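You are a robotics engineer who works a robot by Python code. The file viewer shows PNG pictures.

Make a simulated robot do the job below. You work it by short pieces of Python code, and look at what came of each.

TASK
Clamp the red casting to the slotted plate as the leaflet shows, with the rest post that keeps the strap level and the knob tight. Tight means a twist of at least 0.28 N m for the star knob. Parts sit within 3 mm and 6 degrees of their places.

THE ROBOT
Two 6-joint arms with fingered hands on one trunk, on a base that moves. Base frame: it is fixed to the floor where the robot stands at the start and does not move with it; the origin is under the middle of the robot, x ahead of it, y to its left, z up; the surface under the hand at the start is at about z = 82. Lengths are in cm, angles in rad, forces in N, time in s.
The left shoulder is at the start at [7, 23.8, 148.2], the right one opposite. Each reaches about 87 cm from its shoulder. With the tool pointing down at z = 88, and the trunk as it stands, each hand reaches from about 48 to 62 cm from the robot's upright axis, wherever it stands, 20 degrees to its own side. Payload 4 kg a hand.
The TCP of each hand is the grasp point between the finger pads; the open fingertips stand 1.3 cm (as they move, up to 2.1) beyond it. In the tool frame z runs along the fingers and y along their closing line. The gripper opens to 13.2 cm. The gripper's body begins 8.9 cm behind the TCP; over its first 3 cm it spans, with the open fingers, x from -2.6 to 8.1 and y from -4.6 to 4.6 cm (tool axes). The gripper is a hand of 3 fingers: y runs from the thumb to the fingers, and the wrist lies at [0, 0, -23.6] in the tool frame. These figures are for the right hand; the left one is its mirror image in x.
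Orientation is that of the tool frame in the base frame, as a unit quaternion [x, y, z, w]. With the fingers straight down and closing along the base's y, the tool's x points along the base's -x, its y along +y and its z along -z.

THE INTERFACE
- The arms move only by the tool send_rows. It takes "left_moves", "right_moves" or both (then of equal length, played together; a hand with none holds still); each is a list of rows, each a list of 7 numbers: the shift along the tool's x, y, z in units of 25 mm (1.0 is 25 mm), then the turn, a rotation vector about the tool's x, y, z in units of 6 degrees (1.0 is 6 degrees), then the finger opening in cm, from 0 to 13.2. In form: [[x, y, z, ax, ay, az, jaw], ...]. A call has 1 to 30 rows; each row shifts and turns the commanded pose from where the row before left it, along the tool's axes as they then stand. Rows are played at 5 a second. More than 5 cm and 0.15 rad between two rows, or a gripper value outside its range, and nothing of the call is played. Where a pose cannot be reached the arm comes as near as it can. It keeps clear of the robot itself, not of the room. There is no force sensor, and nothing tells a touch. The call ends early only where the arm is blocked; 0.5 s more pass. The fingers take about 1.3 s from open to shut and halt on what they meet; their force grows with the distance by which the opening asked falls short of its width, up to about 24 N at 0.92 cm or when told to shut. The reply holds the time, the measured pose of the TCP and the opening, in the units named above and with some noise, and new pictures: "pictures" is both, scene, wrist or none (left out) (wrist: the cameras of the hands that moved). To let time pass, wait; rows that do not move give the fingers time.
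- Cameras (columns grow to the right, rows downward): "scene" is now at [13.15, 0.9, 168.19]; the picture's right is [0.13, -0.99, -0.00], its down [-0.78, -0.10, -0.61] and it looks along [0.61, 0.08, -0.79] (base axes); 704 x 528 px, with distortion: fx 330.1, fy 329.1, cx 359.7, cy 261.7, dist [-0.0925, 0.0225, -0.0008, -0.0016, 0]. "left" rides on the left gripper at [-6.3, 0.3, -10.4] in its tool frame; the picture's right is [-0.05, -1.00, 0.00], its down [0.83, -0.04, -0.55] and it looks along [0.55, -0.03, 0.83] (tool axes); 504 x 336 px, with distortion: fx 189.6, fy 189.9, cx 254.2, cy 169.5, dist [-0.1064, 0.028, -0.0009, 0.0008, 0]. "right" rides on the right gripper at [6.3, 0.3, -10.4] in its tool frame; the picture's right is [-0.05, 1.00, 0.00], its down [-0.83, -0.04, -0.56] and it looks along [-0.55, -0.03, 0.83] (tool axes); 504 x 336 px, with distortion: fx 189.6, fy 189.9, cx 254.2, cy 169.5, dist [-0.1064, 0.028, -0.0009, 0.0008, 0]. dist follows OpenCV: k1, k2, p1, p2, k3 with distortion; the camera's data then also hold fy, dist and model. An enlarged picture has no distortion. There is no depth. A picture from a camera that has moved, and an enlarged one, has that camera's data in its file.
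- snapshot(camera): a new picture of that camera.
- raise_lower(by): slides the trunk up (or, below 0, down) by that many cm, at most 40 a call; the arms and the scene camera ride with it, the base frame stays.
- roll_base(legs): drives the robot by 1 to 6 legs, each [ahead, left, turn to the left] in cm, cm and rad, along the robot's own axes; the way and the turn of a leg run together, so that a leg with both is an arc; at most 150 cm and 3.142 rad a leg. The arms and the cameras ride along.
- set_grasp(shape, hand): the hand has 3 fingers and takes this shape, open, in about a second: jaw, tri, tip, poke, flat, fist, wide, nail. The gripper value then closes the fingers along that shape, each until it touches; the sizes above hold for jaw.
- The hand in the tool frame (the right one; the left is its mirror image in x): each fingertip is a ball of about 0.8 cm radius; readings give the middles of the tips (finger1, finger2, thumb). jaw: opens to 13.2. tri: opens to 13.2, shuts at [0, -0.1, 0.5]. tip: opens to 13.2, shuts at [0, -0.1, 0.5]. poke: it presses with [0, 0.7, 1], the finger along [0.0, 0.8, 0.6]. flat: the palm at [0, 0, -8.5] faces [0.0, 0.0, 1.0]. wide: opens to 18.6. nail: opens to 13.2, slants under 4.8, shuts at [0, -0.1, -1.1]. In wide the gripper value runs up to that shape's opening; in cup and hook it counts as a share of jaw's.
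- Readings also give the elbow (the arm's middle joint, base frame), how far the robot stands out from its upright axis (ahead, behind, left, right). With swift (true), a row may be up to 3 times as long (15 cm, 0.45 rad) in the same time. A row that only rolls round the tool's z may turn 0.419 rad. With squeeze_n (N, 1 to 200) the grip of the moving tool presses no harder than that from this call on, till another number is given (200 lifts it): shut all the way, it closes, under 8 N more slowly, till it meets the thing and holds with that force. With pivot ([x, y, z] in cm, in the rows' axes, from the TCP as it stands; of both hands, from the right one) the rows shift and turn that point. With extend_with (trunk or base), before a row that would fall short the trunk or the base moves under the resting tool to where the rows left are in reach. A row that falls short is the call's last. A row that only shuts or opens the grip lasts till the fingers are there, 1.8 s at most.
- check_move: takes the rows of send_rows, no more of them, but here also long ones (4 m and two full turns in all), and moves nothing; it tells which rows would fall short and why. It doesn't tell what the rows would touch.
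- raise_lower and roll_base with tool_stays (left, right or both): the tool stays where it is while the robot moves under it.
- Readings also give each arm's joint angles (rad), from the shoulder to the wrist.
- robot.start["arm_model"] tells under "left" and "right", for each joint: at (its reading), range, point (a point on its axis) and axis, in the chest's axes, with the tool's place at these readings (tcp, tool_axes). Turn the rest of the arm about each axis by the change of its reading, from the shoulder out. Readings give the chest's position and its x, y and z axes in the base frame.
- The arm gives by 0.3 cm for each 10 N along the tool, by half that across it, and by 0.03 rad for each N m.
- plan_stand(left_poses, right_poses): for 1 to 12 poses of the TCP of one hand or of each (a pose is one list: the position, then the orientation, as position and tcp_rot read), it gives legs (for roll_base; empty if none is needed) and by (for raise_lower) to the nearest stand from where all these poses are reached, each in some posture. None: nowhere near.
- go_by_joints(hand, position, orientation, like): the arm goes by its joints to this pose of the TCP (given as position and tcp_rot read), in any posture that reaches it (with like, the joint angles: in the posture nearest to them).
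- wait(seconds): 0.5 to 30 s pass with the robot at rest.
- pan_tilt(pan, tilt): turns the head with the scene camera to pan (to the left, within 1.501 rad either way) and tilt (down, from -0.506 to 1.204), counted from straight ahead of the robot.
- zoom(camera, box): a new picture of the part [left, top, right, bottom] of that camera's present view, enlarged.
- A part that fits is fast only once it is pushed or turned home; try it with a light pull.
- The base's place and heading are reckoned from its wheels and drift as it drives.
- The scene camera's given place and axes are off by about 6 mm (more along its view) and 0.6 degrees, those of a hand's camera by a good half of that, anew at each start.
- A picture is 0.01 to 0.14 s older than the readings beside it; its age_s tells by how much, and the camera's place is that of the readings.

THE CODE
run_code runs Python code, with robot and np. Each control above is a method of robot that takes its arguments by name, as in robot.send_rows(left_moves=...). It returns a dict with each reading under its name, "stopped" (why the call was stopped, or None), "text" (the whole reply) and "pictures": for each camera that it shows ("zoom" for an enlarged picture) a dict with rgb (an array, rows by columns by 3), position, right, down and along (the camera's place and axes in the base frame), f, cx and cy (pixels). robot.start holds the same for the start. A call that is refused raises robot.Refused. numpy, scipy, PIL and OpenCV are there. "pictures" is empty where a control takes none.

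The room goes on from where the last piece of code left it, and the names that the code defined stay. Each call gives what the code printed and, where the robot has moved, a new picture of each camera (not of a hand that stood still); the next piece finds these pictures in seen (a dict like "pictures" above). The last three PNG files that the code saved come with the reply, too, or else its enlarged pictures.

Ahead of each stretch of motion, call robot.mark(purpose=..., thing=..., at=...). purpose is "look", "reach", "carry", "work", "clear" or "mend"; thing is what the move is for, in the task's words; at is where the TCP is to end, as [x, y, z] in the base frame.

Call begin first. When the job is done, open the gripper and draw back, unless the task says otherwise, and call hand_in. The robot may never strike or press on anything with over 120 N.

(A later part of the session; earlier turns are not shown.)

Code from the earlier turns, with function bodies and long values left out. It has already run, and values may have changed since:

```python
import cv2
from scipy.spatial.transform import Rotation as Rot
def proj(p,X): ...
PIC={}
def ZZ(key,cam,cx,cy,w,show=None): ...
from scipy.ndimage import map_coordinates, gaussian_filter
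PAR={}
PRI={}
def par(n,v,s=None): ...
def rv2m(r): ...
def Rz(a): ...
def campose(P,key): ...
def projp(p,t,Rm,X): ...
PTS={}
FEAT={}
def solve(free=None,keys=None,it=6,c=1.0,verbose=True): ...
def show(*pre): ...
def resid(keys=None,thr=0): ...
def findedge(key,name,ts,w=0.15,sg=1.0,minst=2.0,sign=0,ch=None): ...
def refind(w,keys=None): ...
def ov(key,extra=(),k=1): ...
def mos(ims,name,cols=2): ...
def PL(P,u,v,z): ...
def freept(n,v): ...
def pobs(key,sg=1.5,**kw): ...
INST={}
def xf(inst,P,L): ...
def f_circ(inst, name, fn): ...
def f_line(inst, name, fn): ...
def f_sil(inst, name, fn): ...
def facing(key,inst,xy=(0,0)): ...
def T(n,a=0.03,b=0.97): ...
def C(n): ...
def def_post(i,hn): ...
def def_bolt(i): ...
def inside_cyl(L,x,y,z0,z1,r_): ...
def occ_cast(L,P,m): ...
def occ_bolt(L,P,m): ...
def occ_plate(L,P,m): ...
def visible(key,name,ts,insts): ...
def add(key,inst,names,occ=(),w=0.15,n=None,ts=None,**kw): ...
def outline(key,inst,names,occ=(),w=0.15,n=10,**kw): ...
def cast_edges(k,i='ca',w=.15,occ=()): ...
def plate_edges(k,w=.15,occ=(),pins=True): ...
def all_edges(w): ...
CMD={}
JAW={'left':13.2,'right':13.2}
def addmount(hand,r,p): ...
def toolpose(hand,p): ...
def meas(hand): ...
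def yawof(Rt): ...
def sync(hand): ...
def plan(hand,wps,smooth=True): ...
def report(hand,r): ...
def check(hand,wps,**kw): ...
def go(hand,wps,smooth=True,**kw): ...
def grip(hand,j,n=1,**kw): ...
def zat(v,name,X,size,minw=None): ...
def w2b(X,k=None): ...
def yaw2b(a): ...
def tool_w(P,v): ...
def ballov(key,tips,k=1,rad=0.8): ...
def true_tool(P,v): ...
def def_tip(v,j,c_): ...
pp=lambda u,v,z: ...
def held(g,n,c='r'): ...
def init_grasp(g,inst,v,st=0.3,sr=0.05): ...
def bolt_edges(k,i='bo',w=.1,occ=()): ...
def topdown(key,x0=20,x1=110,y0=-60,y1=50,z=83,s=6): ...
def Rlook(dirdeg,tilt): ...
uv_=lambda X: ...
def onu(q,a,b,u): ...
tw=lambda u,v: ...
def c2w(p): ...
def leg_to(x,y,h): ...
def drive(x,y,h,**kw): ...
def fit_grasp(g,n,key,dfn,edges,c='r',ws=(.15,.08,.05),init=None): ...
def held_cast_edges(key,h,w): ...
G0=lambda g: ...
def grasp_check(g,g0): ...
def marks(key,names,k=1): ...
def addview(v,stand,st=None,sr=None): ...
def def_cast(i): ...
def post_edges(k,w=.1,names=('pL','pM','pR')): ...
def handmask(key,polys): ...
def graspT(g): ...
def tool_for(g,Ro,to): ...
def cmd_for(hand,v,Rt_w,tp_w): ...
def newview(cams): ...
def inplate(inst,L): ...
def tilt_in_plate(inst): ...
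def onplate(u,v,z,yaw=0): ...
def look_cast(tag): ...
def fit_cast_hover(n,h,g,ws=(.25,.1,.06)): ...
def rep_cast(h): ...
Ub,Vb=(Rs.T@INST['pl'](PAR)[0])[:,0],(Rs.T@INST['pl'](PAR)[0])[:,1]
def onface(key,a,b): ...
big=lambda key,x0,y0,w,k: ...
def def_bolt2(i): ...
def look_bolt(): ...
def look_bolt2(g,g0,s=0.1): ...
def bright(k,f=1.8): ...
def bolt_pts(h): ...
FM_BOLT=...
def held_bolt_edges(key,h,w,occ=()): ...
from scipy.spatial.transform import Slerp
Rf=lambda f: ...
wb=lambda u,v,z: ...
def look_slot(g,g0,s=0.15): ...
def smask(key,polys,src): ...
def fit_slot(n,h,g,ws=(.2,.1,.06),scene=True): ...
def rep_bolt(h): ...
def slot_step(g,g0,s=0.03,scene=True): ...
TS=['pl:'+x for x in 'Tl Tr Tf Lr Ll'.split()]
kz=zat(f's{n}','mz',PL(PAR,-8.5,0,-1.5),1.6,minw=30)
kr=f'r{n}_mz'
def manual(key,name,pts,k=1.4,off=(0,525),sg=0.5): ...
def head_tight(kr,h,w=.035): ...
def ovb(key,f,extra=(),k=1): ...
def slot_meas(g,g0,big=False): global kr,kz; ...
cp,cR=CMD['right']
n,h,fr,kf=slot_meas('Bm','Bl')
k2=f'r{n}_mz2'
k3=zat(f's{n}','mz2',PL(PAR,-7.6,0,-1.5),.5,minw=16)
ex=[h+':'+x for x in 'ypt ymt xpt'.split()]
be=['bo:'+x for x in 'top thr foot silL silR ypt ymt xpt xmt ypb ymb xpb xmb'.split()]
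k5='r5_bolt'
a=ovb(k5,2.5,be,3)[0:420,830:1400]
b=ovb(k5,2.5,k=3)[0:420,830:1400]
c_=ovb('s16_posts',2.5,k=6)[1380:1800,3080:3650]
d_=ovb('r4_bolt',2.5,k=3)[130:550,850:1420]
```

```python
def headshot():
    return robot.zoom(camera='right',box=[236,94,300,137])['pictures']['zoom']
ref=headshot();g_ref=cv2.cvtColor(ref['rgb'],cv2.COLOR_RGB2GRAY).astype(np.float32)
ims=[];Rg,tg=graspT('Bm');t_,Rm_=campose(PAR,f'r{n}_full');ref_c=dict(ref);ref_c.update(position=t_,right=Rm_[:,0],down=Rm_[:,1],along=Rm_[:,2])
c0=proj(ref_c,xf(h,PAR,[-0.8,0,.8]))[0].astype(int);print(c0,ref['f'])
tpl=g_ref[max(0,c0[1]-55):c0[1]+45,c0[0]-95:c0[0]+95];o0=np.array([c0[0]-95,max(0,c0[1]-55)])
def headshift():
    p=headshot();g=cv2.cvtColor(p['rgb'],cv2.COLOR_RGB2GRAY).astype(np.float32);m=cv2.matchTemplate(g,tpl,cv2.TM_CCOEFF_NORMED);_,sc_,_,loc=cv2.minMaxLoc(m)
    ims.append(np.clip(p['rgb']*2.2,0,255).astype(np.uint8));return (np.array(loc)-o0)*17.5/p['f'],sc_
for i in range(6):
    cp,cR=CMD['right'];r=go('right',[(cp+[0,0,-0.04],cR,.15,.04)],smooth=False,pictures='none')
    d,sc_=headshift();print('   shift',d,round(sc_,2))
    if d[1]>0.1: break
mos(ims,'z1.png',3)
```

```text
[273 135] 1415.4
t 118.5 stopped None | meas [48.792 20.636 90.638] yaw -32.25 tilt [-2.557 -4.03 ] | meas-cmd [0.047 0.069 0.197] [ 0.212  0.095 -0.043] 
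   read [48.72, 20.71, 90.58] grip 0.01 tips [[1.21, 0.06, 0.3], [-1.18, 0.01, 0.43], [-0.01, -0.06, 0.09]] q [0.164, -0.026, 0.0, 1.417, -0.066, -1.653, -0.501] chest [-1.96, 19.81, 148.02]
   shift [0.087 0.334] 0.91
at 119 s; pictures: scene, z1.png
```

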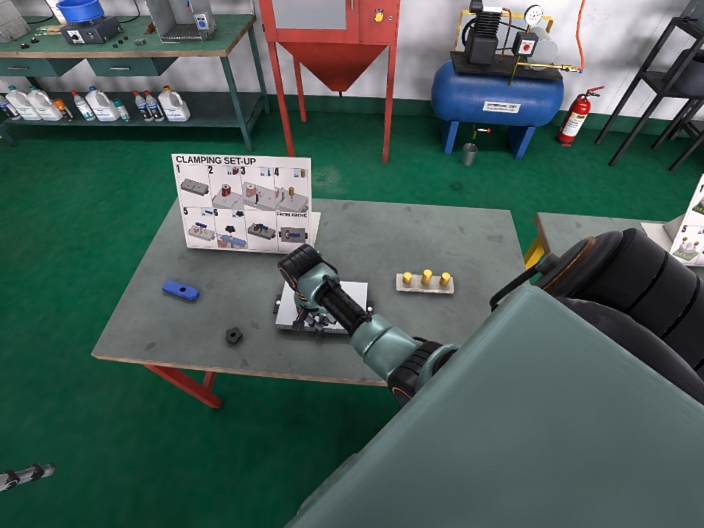

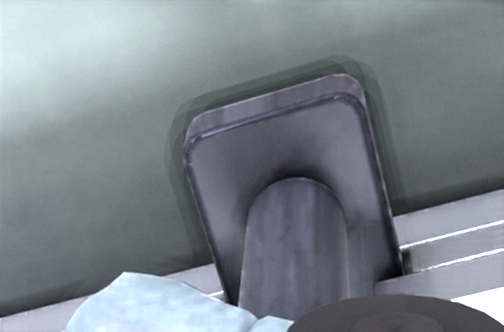

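```python
cp,cR=CMD['right']
r=go('right',[(cp+0.2*Ub+[0,0,-0.11],cR,.15,.12),(cp+1.2*Ub+[0,0,-0.12],cR,.15,.25)],smooth=False,pictures='none')
ims=[];d,sc_=headshift();print('   shift',d,round(sc_,2))
n,h,fr,kf=slot_meas('Bn','Bm')
mos([ovb(kz,2.5,TS),ovb(kr,2.2,['pl:lay2','pl:nb','pl:lay1'],1.4)],'z1.png');rep_bolt(h);show('Bn')
```

```text
t 120.4 stopped None | meas [49.93  20.192 90.46 ] yaw -32.30 tilt [-2.556 -4.035] | meas-cmd [ 0.044 -0.001  0.14 ] [ 0.205  0.09  -0.095] 
   read [49.78, 20.35, 90.53] grip 0.01 tips [[1.21, 0.06, 0.3], [-1.18, 0.01, 0.43], [0.06, -0.2, 0.16]] q [0.192, -0.003, 0.0, 1.379, -0.042, -1.642, -0.504] chest [-2.01, 19.84, 148.02]
   shift [-0.235 -0.618] 0.89
head centre (bottom) [-7.059  1.109 -1.831] front bottom corners [-5.676  2.222 -1.692 -5.642  0.047 -2.02 ] top [-6.878 -0.233  7.066] tilt,yaw (array([ 1.148, -8.538]), np.float64(1.047997136247873))
Bn.x=0.3686(0.46) Bn.y=2.98(0.33) Bn.z=6.594(0.039) Bn.a=0.2639(0.03) Bn.rx=-0.2217(0.037) Bn.ry=0.0546(0.049)
at 120 s; pictures: scene, right, z1.png
```

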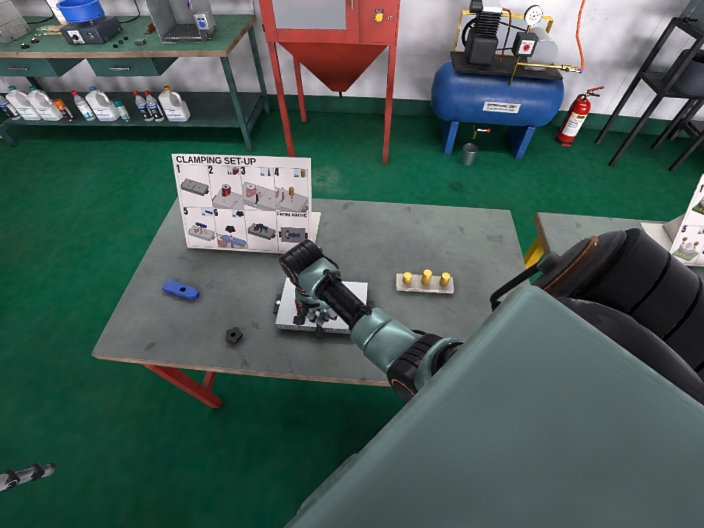

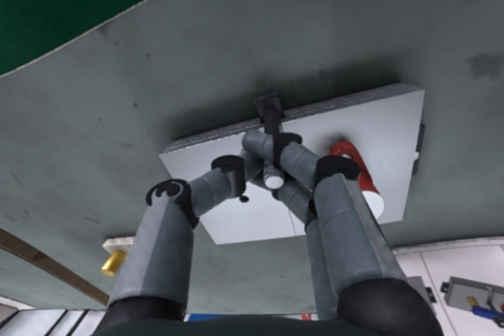

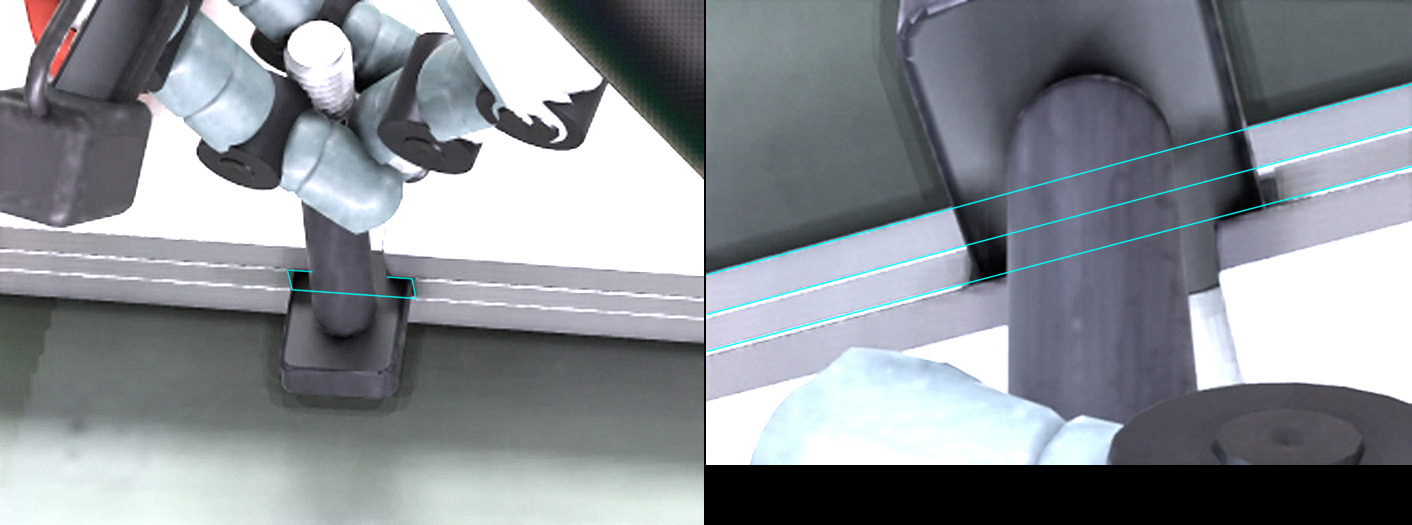

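```python
solve(lambda m:m=='B.hh',lambda k:k=='r5_bolt',verbose=False);PAR['B.hh']=0.79;PRI['B.hh']=(0.79,0.01)
def reset_g(g,g0,**dv):
    for c_,v_ in G0(g0).items():
        PAR[f'{g}.{c_}']=v_+dv.get(c_,0);PRI[f'{g}.{c_}']=(PAR[f'{g}.{c_}'],dict(x=1,y=.5,z=.06,a=.04,rx=.1,ry=.2)[c_])
reset_g('Bn','Bm',x=.62,y=-.23,ry=.085,rx=.03)
for it in range(3):
    add(f'r{n}_held',h,'top',w=.15 if it==0 else .06,n=24,sg=1.5)
    manual(kr,h+':ymt',[(906,62),(935,155),(962,238)],off=(706,0));manual(kr,h+':ypt',[(1216,12),(1236,85),(1254,155)],off=(706,0));manual(kr,h+':foot',[(1060,79),(1090,73),(1125,80)],off=(706,0))
    manual(kz,h+':xmb',[(295,394),(380,398)],k=1,off=(0,0),sg=1)
    solve(fr,kf,c=3,verbose=False)
rep_bolt(h);show('Bn');print('front top corners',inplate(h,[[1.4,1.1,.8],[1.4,-1.1,.8]]))
ex=[h+':'+x for x in 'foot ypt ymt xmt xmb xpt silL silR'.split()]
mos([ovb(kz,2.5,ex),ovb(kr,2.2,ex,1.4),ovb(f'r{n}_held',1.5,ex,1.4)],'z1.png')
```

```text
head centre (bottom) [-8.447 -0.047 -1.665] front bottom corners [-7.078  1.065 -1.909 -7.063 -1.135 -1.933] top [-6.799 -0.133  7.182] tilt,yaw (array([10.488, -0.55 ]), np.float64(0.5136800418191423))
Bn.x=1.435(0.0092) Bn.y=1.514(0.0047) Bn.z=6.548(0.036) Bn.a=0.2599(0.0062) Bn.rx=-0.0454(0.0011) Bn.ry=0.1796(0.0027)
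front top corners [[-6.932  1.058 -1.123]
 [-6.916 -1.142 -1.147]]
at 120 s; pictures: z1.png
```

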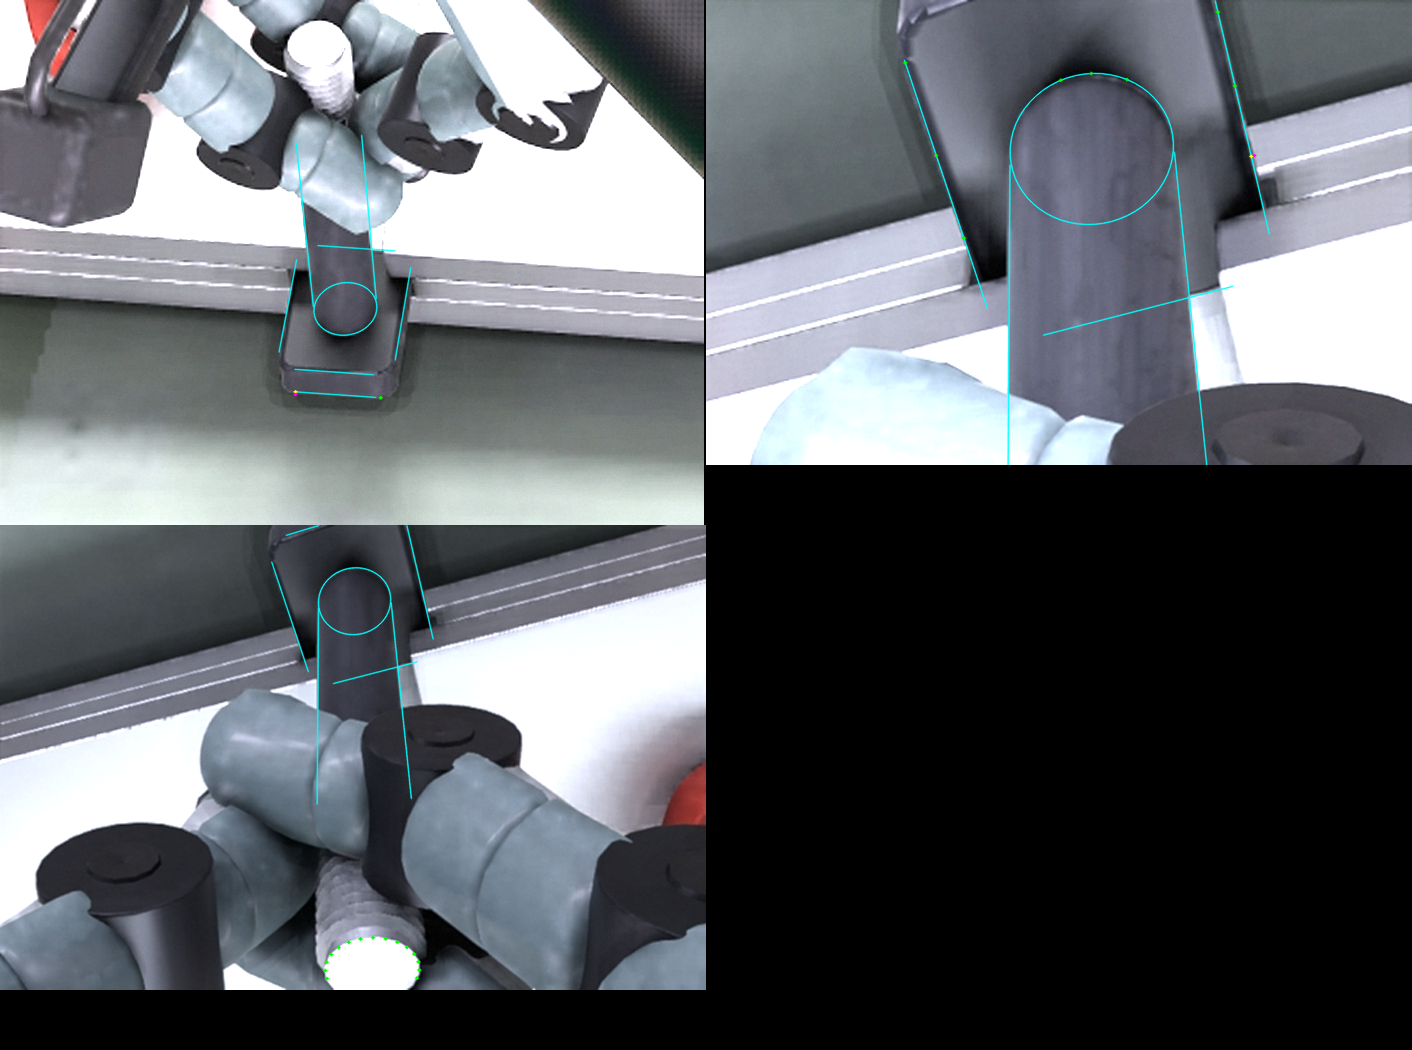

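```python
PRI['Bn.z']=(6.61,0.01);solve(fr,kf,c=3,verbose=False);rep_bolt(h)
Ro0,to0=INST[h](PAR);Ro1,to1=onplate(-8.4,-0.02,-1.94,0);piv=np.array([1.0,0,.4])
wp=[]
for f_ in (.2,.4,.6,.8,1):
    Rf_=Slerp([0,1],Rot.from_matrix([Ro0,Ro1]))(f_).as_matrix();pw=(1-f_)*(Ro0@piv+to0)+f_*(Ro1@piv+to1)
    wp.append(cmd_for('right',f'r{n}',*tool_for('Bn',Rf_,pw-Rf_@piv))+(.15,1))
print(wp[-1][0]-CMD['right'][0]);check('right',wp+[(wp[-1][0]+8.5*Ub,wp[-1][1],.15,1)],smooth=False)
robot.mark(purpose='mend',thing='T-bolt',at=[float(x) for x in wp[-1][0]])
r=go('right',wp+[wp[-1]],smooth=False,pictures='none')
def slot_look(g,g0):
    global kr,kz
    n,k,ks,h=slot_step(g,g0,s=.1);reset_g(g,g0);PRI[g+'.z']=(6.61,.02)
    ZZ(f'r{n}_held','right',270,143,160);kr=f'r{n}_mz';ZZ(kr,'right',268,115,76);kz=zat(f's{n}','mz',xf(h,PAR,[0.5,0,.5]),1.6,minw=30)
    ZZ(f'r{n}_plateA','right',170,190,200);handmask(f'r{n}_plateA',FM_BOLT)
    kf=lambda k:k.split('_')[0] in (f'r{n}',f's{n}');fr=lambda m:m.startswith((g+'.',f'vr{n}.',f'vs{n}.'))
    for w in (.25,.12,.08):
        for kk in ('plateA','plateB','plateC'): plate_edges(f'r{n}_{kk}',w=w,pins=False)
        solve(fr,kf,c=3,verbose=False)
    return n,h,fr,kf
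n,h,fr,kf=slot_look('Bo','Bn')
ex=[h+':'+x for x in 'top foot ypt ymt xmt xmb xpt silL silR'.split()]
mos([ovb(kz,2.5,ex),ovb(kr,2.2,ex+['pl:lay1','pl:lay2'],1.4),ovb(f'r{n}_held',1.5,ex,1.4),ov(f'r{n}_plateB',k=1.4)],'z1.png');rep_bolt(h)
```

```text
head centre (bottom) [-8.435 -0.053 -1.723] front bottom corners [-7.066  1.057 -1.972 -7.054 -1.143 -1.997] top [-6.756 -0.144  7.118] tilt,yaw (array([10.693, -0.574]), np.float64(0.443696340272672))
[-1.152  0.485 -0.107]
14 rows: every row is in reach
t 122.0 stopped None | meas [48.814 20.79  90.322] yaw -32.87 tilt [ 7.377 -8.42 ] | meas-cmd [0.081 0.111 0.108] [-0.249  0.049 -0.127] 
   read [48.8, 20.83, 90.38] grip 0.01 tips [[1.21, 0.06, 0.3], [-1.18, 0.01, 0.43], [0.01, -0.03, 0.11]] q [0.084, -0.124, 0.0, 1.487, -0.316, -1.531, -0.473] chest [-1.97, 19.83, 148.02]
head centre (bottom) [-8.223 -0.085 -1.975] front bottom corners [-6.82   1.01  -1.982 -6.826 -1.189 -1.957] top [-8.257  0.014  7.025] tilt,yaw (array([-0.218,  0.632]), np.float64(-0.16786092693606086))
at 122 s; pictures: scene, right, z1.png
```

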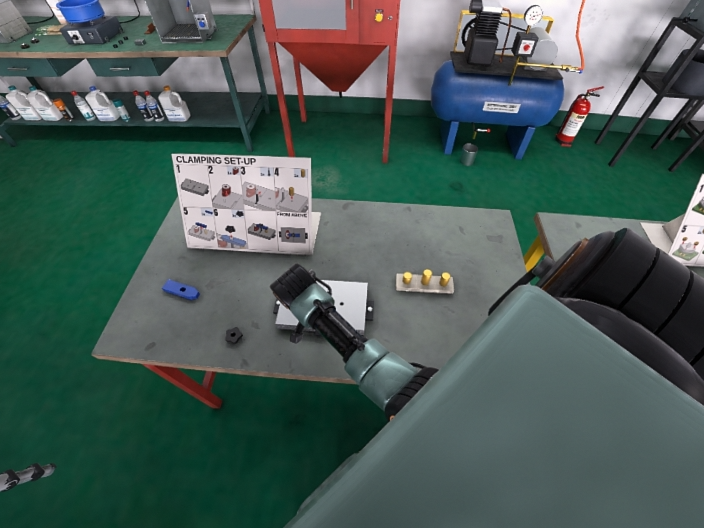

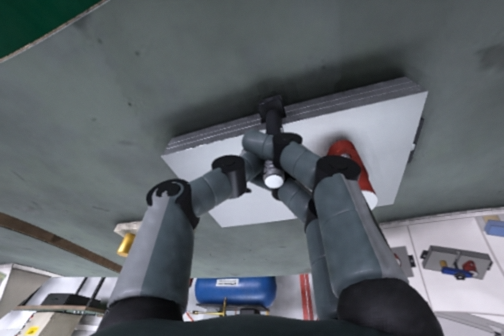

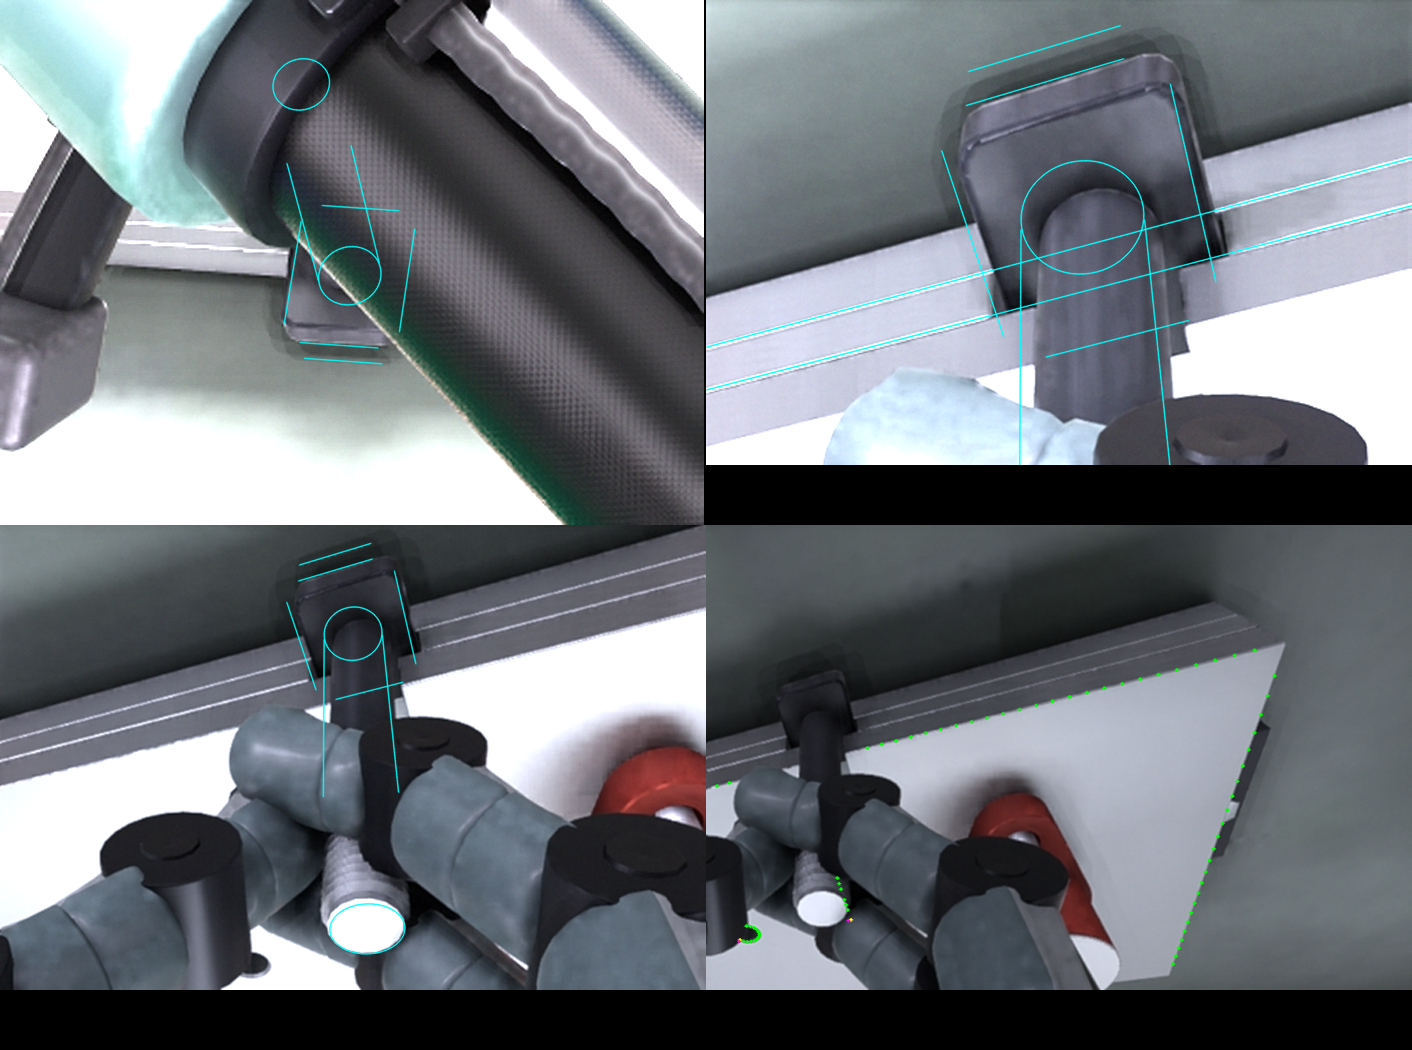

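```python
def bolt_auto(n,h,g,fr,kf,lags=np.arange(-1.3,1.31,0.08),lats=(-.24,-.12,0,.12,.24),head=True):
    base=G0(g);key=f'r{n}_mz';gi=gaussian_filter(PIC[key]['rgb'].astype(float).mean(2),1.5);gm=np.hypot(*np.gradient(np.log(gi+10)))
    k2=f'r{n}_held';g2=gaussian_filter(PIC[k2]['rgb'].astype(float).mean(2),1.0);gm2=np.hypot(*np.gradient(np.log(g2+10)))
    t,Rm=campose(PAR,key);best=(-1,)
    def setl(dx,dy):
        PAR[g+'.x']=base['x']+dx;PAR[g+'.ry']=base['ry']+dx/7.1;PAR[g+'.y']=base['y']+dy;PAR[g+'.rx']=base['rx']-dy/7.1
    for dx in lags:
        for dl in lats:
            setl(dx,-0.25*dx+dl);s=0
            for nm,tt in ((('xmb',T(8)),('ymt',T(6,0,.4)),('ypt',T(6,0,.4))) if head else ())+(('silL',T(8,.25,.45)),('silR',T(8,.25,.45))):
                Uv=projp(PIC[key],t,Rm,FEAT[h+':'+nm](PAR,t,tt));s+=np.minimum(map_coordinates(gm,[Uv[:,1],Uv[:,0]],order=1),.08).mean()
            Uv=projp(PIC[k2],t,Rm,FEAT[h+':top'](PAR,t,C(24)));s+=3*np.minimum(map_coordinates(gm2,[Uv[:,1],Uv[:,0]],order=1),.15).mean()
            if s>best[0]: best=(s,dx,-0.25*dx+dl)
    setl(*best[1:])
    for w in (.06,.035):
        add(k2,h,'top',w=w,n=24,sg=1.5);handmask(key,FM_BOLT)
        if head: add(key,h,'ymt ypt',('pl',),w=w,ts=np.linspace(.05,.65,10),sg=.7);add(key,h,'xmb',('pl',),w=w,n=10,sg=.7)
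        add(key,h,'silL silR',('pl',),w=w,ts=np.linspace(.05,.6,14),sg=1);solve(fr,kf,verbose=False)
bolt_auto(n,h,'Bo',fr,kf);rep_bolt(h);show('Bo');im0=ovb(kr,2.2,[h+':'+x for x in 'foot ypt ymt xmb silL silR'.split()],1.4)
cp,cR=CMD['right'];robot.mark(purpose='work',thing='T-bolt',at=[float(x) for x in cp+8.3*Ub])
r=go('right',[(cp+1.0*Ub+[0,0,0.03],cR,.15,.2)],smooth=False,pictures='none')
n,h,fr,kf=slot_look('Bp','Bo');bolt_auto(n,h,'Bp',fr,kf);rep_bolt(h);show('Bp')
ex=[h+':'+x for x in 'top foot ypt ymt xmb silL silR'.split()]
mos([im0,ovb(kr,2.2,ex,1.4),ovb(f'r{n}_held',1.5,ex,1.4)],'z1.png')
```

```text
head centre (bottom) [-7.88   0.035 -1.921] front bottom corners [-6.51   1.169 -1.844 -6.455 -1.03  -1.846] top [-8.37   0.011  7.065] tilt,yaw (array([-3.124, -0.15 ]), np.float64(1.4250231786252543))
Bo.x=1.117(0.0048) Bo.y=1.722(0.0033) Bo.z=6.6(0.017) Bo.a=0.2828(0.0048) Bo.rx=-0.0712(0.0011) Bo.ry=0.1377(0.0018)
t 124.3 stopped None | meas [49.661 20.359 90.3  ] yaw -32.96 tilt [ 7.337 -8.444] | meas-cmd [-0.022 -0.007  0.056] [-0.261  0.075 -0.226] 
   read [49.68, 20.47, 90.31] grip 0.01 tips [[1.21, 0.06, 0.3], [-1.18, 0.01, 0.43], [0.01, -0.03, 0.11]] q [0.101, -0.099, 0.0, 1.47, -0.291, -1.529, -0.473] chest [-2.03, 19.83, 148.02]
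head centre (bottom) [-7.124 -0.005 -1.947] front bottom corners [-5.752  1.128 -1.908 -5.699 -1.071 -1.91 ] top [-7.368 -0.02   7.05 ] tilt,yaw (array([-1.552, -0.093]), np.float64(1.3804499554379317))
Bp.x=1.272(0.0047) Bp.y=1.669(0.0048) Bp.z=6.598(0.018) Bp.a=0.284(0.0058) Bp.rx=-0.0634(0.0013) Bp.ry=0.1636(0.0019)
at 124 s; pictures: scene, right, z1.png
```

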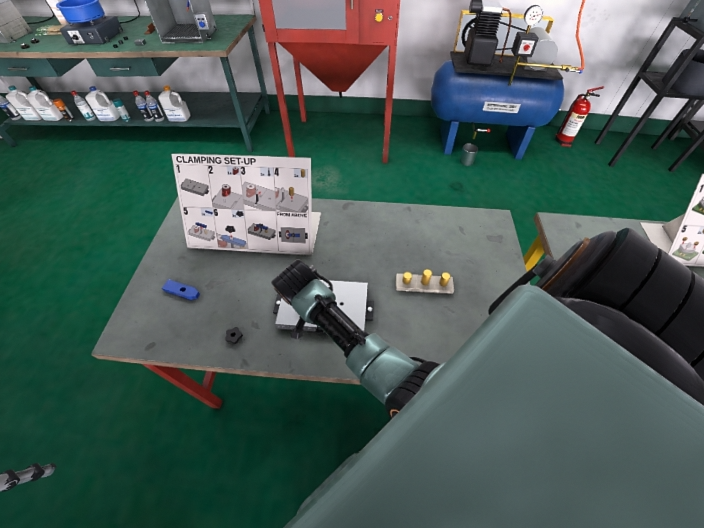

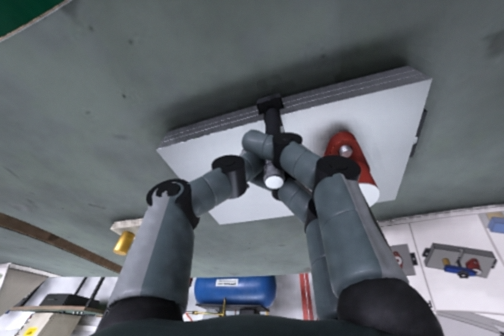

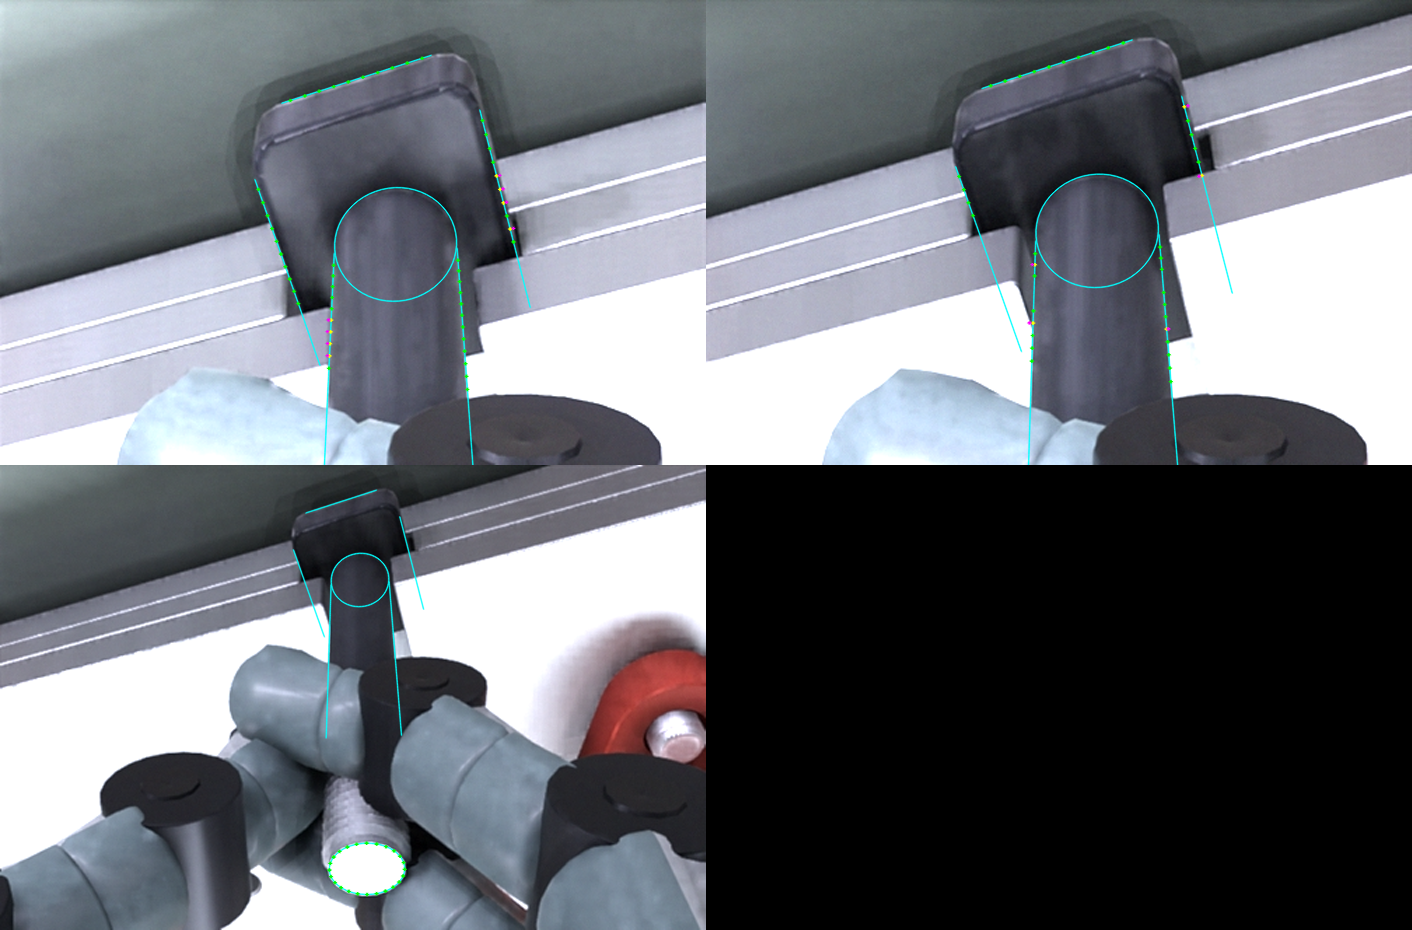

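```python
cp,cR=CMD['right']
r=go('right',[(cp+2.6*Ub+[0,0,0.01],cR,.15,.3)],smooth=False,pictures='none')
n,h,fr,kf=slot_look('Bq','Bp');bolt_auto(n,h,'Bq',fr,kf,head=False,lags=np.arange(-.6,1.3,.08));rep_bolt(h);show('Bq')
ex=[h+':'+x for x in 'top foot ypt ymt xmb silL silR'.split()]
mos([ovb(kr,2.2,ex,1.4),ovb(f'r{n}_held',1.5,ex,1.4)],'z1.png')
```

```text
t 126.4 stopped None | meas [52.101 19.679 90.342] yaw -32.93 tilt [ 7.309 -8.411] | meas-cmd [-0.053  0.124  0.088] [-0.231  0.109 -0.195] 
   read [52.2, 19.73, 90.28] grip 0.01 tips [[1.21, 0.06, 0.3], [-1.18, 0.01, 0.43], [0.01, -0.03, 0.11]] q [0.159, -0.051, 0.0, 1.401, -0.243, -1.52, -0.473] chest [-1.96, 19.81, 148.02]
head centre (bottom) [-4.906  0.012 -2.04 ] front bottom corners [-3.532  1.144 -2.065 -3.482 -1.055 -2.076] top [-4.705 -0.029  6.958] tilt,yaw (array([ 1.28 , -0.265]), np.float64(1.3122393490452142))
Bq.x=1.556(0.064) Bq.y=1.605(0.0063) Bq.z=6.595(0.019) Bq.a=0.2847(0.04) Bq.rx=-0.0534(0.0016) Bq.ry=0.2106(0.0092)
at 126 s; pictures: scene, right, z1.png
```

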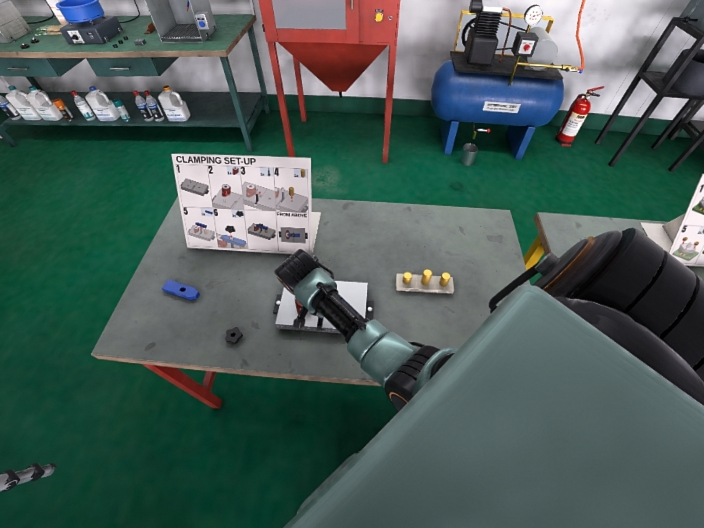

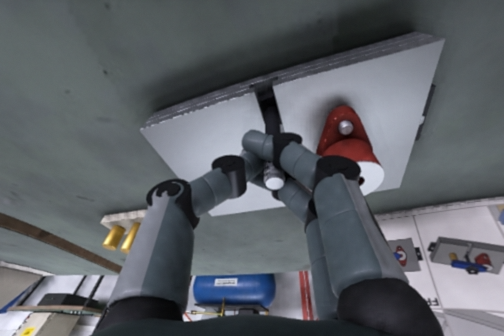

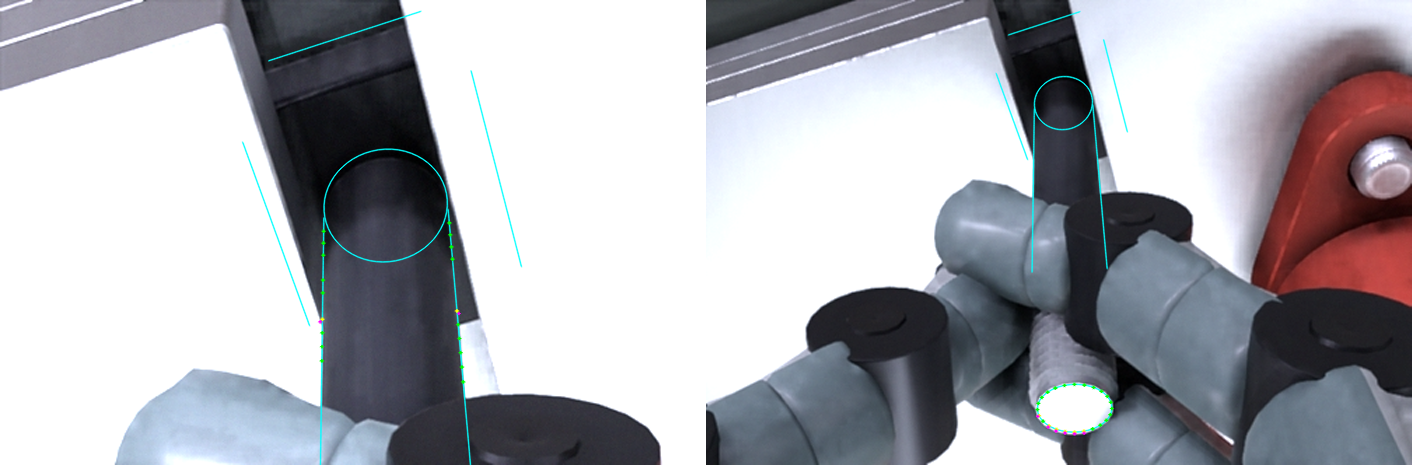

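```python
def rot_about(p,Rm,piv,axis,deg):
    Q=Rot.from_rotvec(np.array(axis)*np.radians(deg)).as_matrix();return piv+Q@(p-piv),Q@Rm
cp,cR=CMD['right'];pinch=cp+cR@np.array([0.08,1.25,-0.5])
pa,Ra=rot_about(cp,cR,pinch,Vb,-3)
r=go('right',[(pa+0.3*Ub+[0,0,0.06],Ra,.15,.2,.03),(pa+3.2*Ub+[0,0,0.08],Ra,.15,.3)],smooth=False,pictures='none')
n,h,fr,kf=slot_look('Br','Bq');bolt_auto(n,h,'Br',fr,kf,head=False,lags=np.arange(-.6,1.5,.08));rep_bolt(h);show('Br')
ex=[h+':'+x for x in 'top foot ypt ymt xmb silL silR'.split()]
mos([ovb(kr,2.2,ex,1.4),ovb(f'r{n}_held',1.5,ex,1.4)],'z1.png')
```

```text
t 129.3 stopped None | meas [55.117 18.619 90.39 ] yaw -33.09 tilt [10.31  -9.302] | meas-cmd [-0.097  0.07   0.064] [-0.205 -0.113 -0.165] 
   read [55.23, 18.86, 90.33] grip 0.01 tips [[1.21, 0.06, 0.3], [-1.18, 0.01, 0.43], [0.01, -0.03, 0.11]] q [0.204, -0.016, 0.0, 1.339, -0.248, -1.464, -0.464] chest [-1.97, 19.81, 148.02]
head centre (bottom) [-1.638  0.055 -2.084] front bottom corners [-0.261  1.184 -2.101 -0.216 -1.016 -2.113] top [-1.486  0.009  6.915] tilt,yaw (array([ 0.966, -0.294]), np.float64(1.1740906480532027))
Br.x=1.875(0.073) Br.y=1.494(0.0069) Br.z=6.592(0.019) Br.a=0.2854(0.04) Br.rx=-0.0392(0.0017) Br.ry=0.2597(0.011)
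at 129 s; pictures: scene, right, z1.png
```

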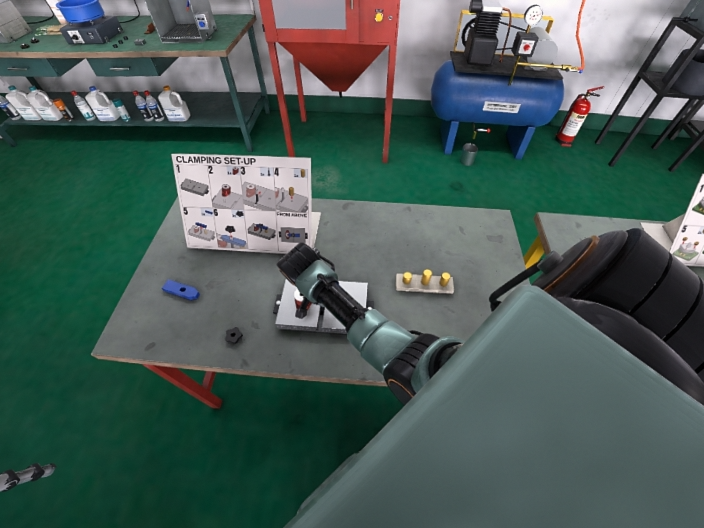

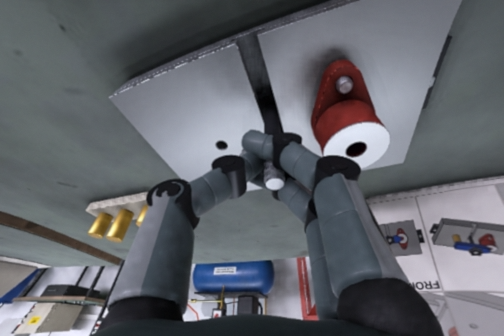

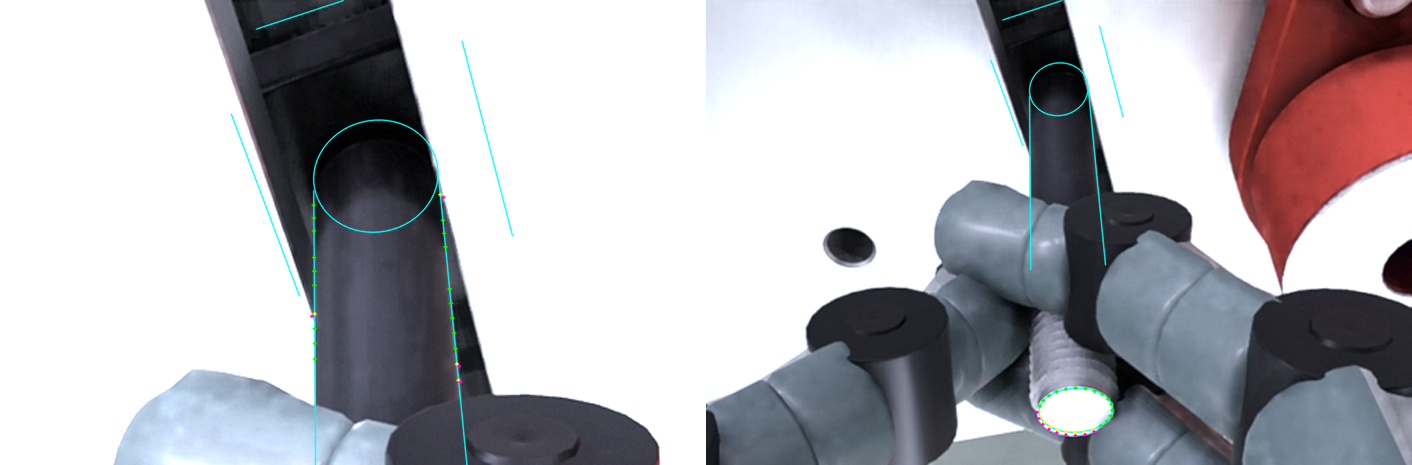

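```python
cp,cR=CMD['right']
r=go('right',[(cp+1.4*Ub+[0,0,0.03],cR,.15,.3),(cp+1.72*Ub+[0,0,0.03],cR,.15,.16)],smooth=False,pictures='none')
n,h,fr,kf=slot_look('Bs','Br');PAR['Bs.x']-=0.2;PAR['Bs.ry']-=0.028
kk=f'r{n}_mz3';ZZ(kk,'right',266,103,60)
for w in (.12,.06): add(f'r{n}_held',h,'top',w=w,n=24,sg=1.5);solve(lambda m:m.startswith(f'vr{n}') or m in('Bs.z',),kf,verbose=False)
ex=[h+':'+x for x in 'top foot xmt xmb silL silR'.split()]
mos([ovb(kk,3,ex,1.4),ovb(f'r{n}_held',1.5,ex+['pl:sE'],1.4)],'z1.png');rep_bolt(h)
```

```text
t 131.5 stopped None | meas [56.695 18.135 90.25 ] yaw -33.06 tilt [10.173 -9.452] | meas-cmd [-0.153  0.123 -0.106] [-0.357  0.025 -0.179] 
   read [56.68, 18.15, 90.35] grip 0.01 tips [[1.21, 0.06, 0.3], [-1.18, 0.01, 0.43], [0.01, -0.03, 0.11]] q [0.243, 0.014, 0.0, 1.29, -0.218, -1.452, -0.469] chest [-1.96, 19.81, 148.02]
head centre (bottom) [ 0.235 -0.04  -2.013] front bottom corners [ 1.611  1.089 -2.003  1.657 -1.111 -1.997] top [ 0.15  -0.017  6.987] tilt,yaw (array([-0.541,  0.147]), np.float64(1.1965825790819797))
at 132 s; pictures: scene, right, z1.png
```

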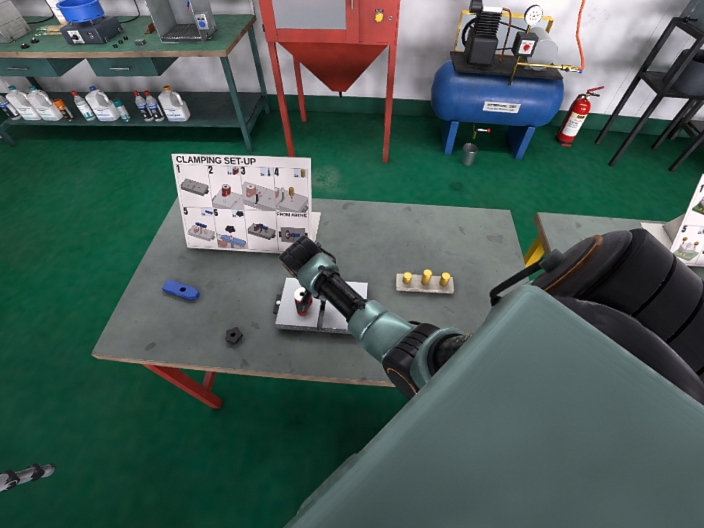

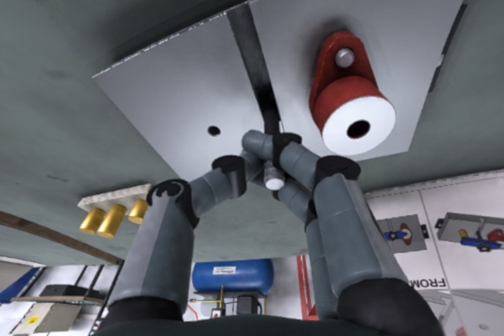

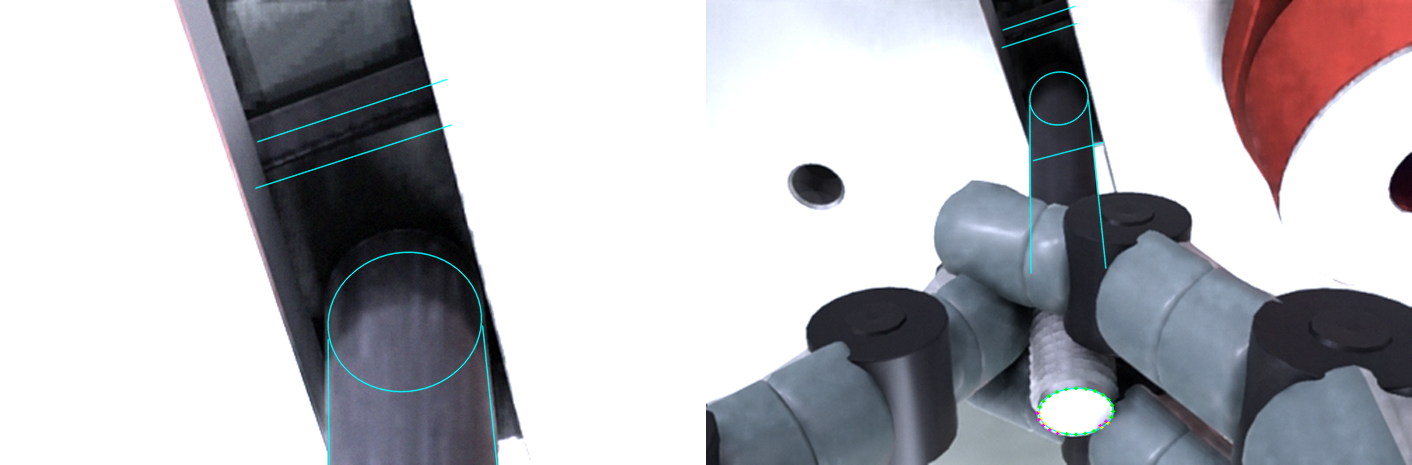

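```python
cp,cR=CMD['right']
robot.mark(purpose='clear',thing='T-bolt',at=[float(x) for x in cp+[0,0,5]])
r=robot.send_rows(right_moves=[[0,0,0,0,0,0,j] for j in (0.8,1.5,2.3,3.2,3.6)],pictures='none');JAW['right']=3.6;report('right',r)
n=newview('r');k=ZZ(f'r{n}_held','right',266,143,150)
INST['bp']=lambda P:(INST['pl'](P)[0]@rv2m([P['bp.rx'],P['bp.ry'],0])@Rz(P['bp.a']),PL(P,P['bp.u'],P['bp.v'],P['bp.z']))
for c_,v_,s_ in (('u',0.05,.3),('v',0,.1),('z',-2.0,.03),('rx',0,.02),('ry',0,.02),('a',0,.03)): par('bp.'+c_,v_,s_)
def_bolt2('bp');mos([ovb(f'r{n}_held',1.5,['bp:'+x for x in 'top thr foot xmt xmb silL silR'.split()]+['pl:sE','pl:sL','pl:sR'],1.6)],'z1.png')
```

```text
t 134.2 stopped None | meas [56.745 18.104 90.278] yaw -33.08 tilt [10.307 -9.457] | meas-cmd [-0.103  0.092 -0.078] [-0.361 -0.114 -0.184] 
   read [56.73, 18.16, 90.29] grip 3.53 tips [[1.18, 2.75, 0.59], [-1.19, 2.58, 0.47], [-0.02, -2.71, 0.4]] q [0.241, 0.016, 0.0, 1.292, -0.218, -1.452, -0.469] chest [-1.95, 19.83, 148.02]
at 134 s; pictures: scene, right, z1.png
```

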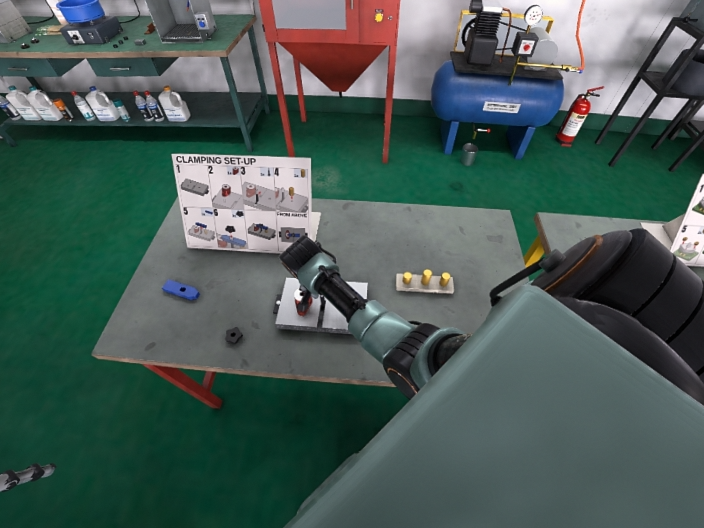

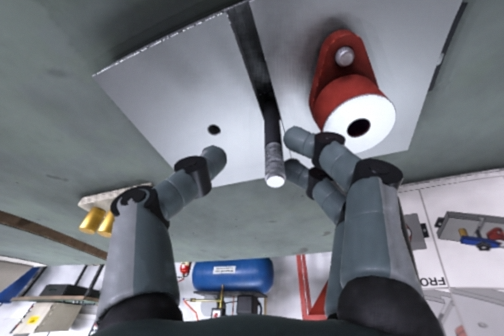

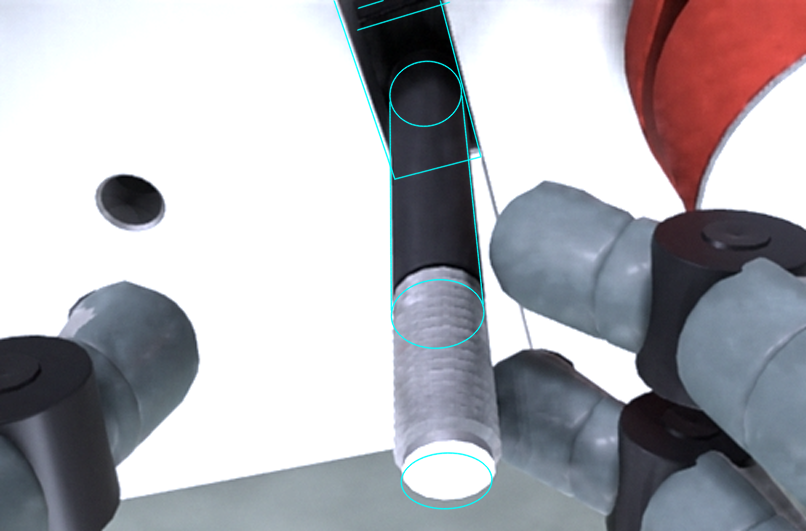

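```python
cp,cR=CMD['right'];pb=w2b([PAR['pR.x'],PAR['pR.y'],0]);psq=yaw2b(PAR['pl.a'])-90
robot.mark(purpose='reach',thing='rest post',at=[float(pb[0]),float(pb[1]),87.1])
wp=[(cp+[0,0,2],cR,3.8,1.2),(cp+[0,0,5.8],cR,4,2),(pb+4*Vb+[0,0,95.5],psq+6,4.6,3.6,.13),(pb+[0,0,92.5],psq,4.6,2.2)]
r=go('right',wp)
n=newview('rs');k=zat(f'r{n}','post',xf('pR',PAR,[[0,0,0],[0,0,4],[0,5,5]]),2.2);ks=zat(f's{n}','plate',xf('pl',PAR,[0,0,1]),11.5);ks2=zat(f's{n}','bolt',xf('pl',PAR,[[0,2,0],[0,0,7]]),3)
pe2=[n_+':'+m for n_ in ('pR','pM') for m in ('top','foot','silL','silR')]
mos([ov(k,pe2,1.4),ov(ks2,['bp:'+x for x in 'top thr silL silR'.split()]+['pl:sE','pl:sL','pl:sR']),ov(ks)],'z1.png')
```

```text
t 138.6 stopped None | meas [ 55.784 -16.608  92.629] yaw -108.17 tilt [ 0.269 -0.081] | meas-cmd [-0.159  0.054  0.129] [-0.081 -0.269 -0.027] 
   read [55.75, -16.57, 92.53] grip 4.43 tips [[1.18, 3.0, 0.53], [-1.26, 3.05, 0.49], [0.04, -3.14, 0.32]] q [-0.218, 0.955, 0.0, 1.286, 1.025, -1.192, 0.574] chest [-1.93, 19.58, 147.93]
at 139 s; pictures: scene, right, z1.png
```

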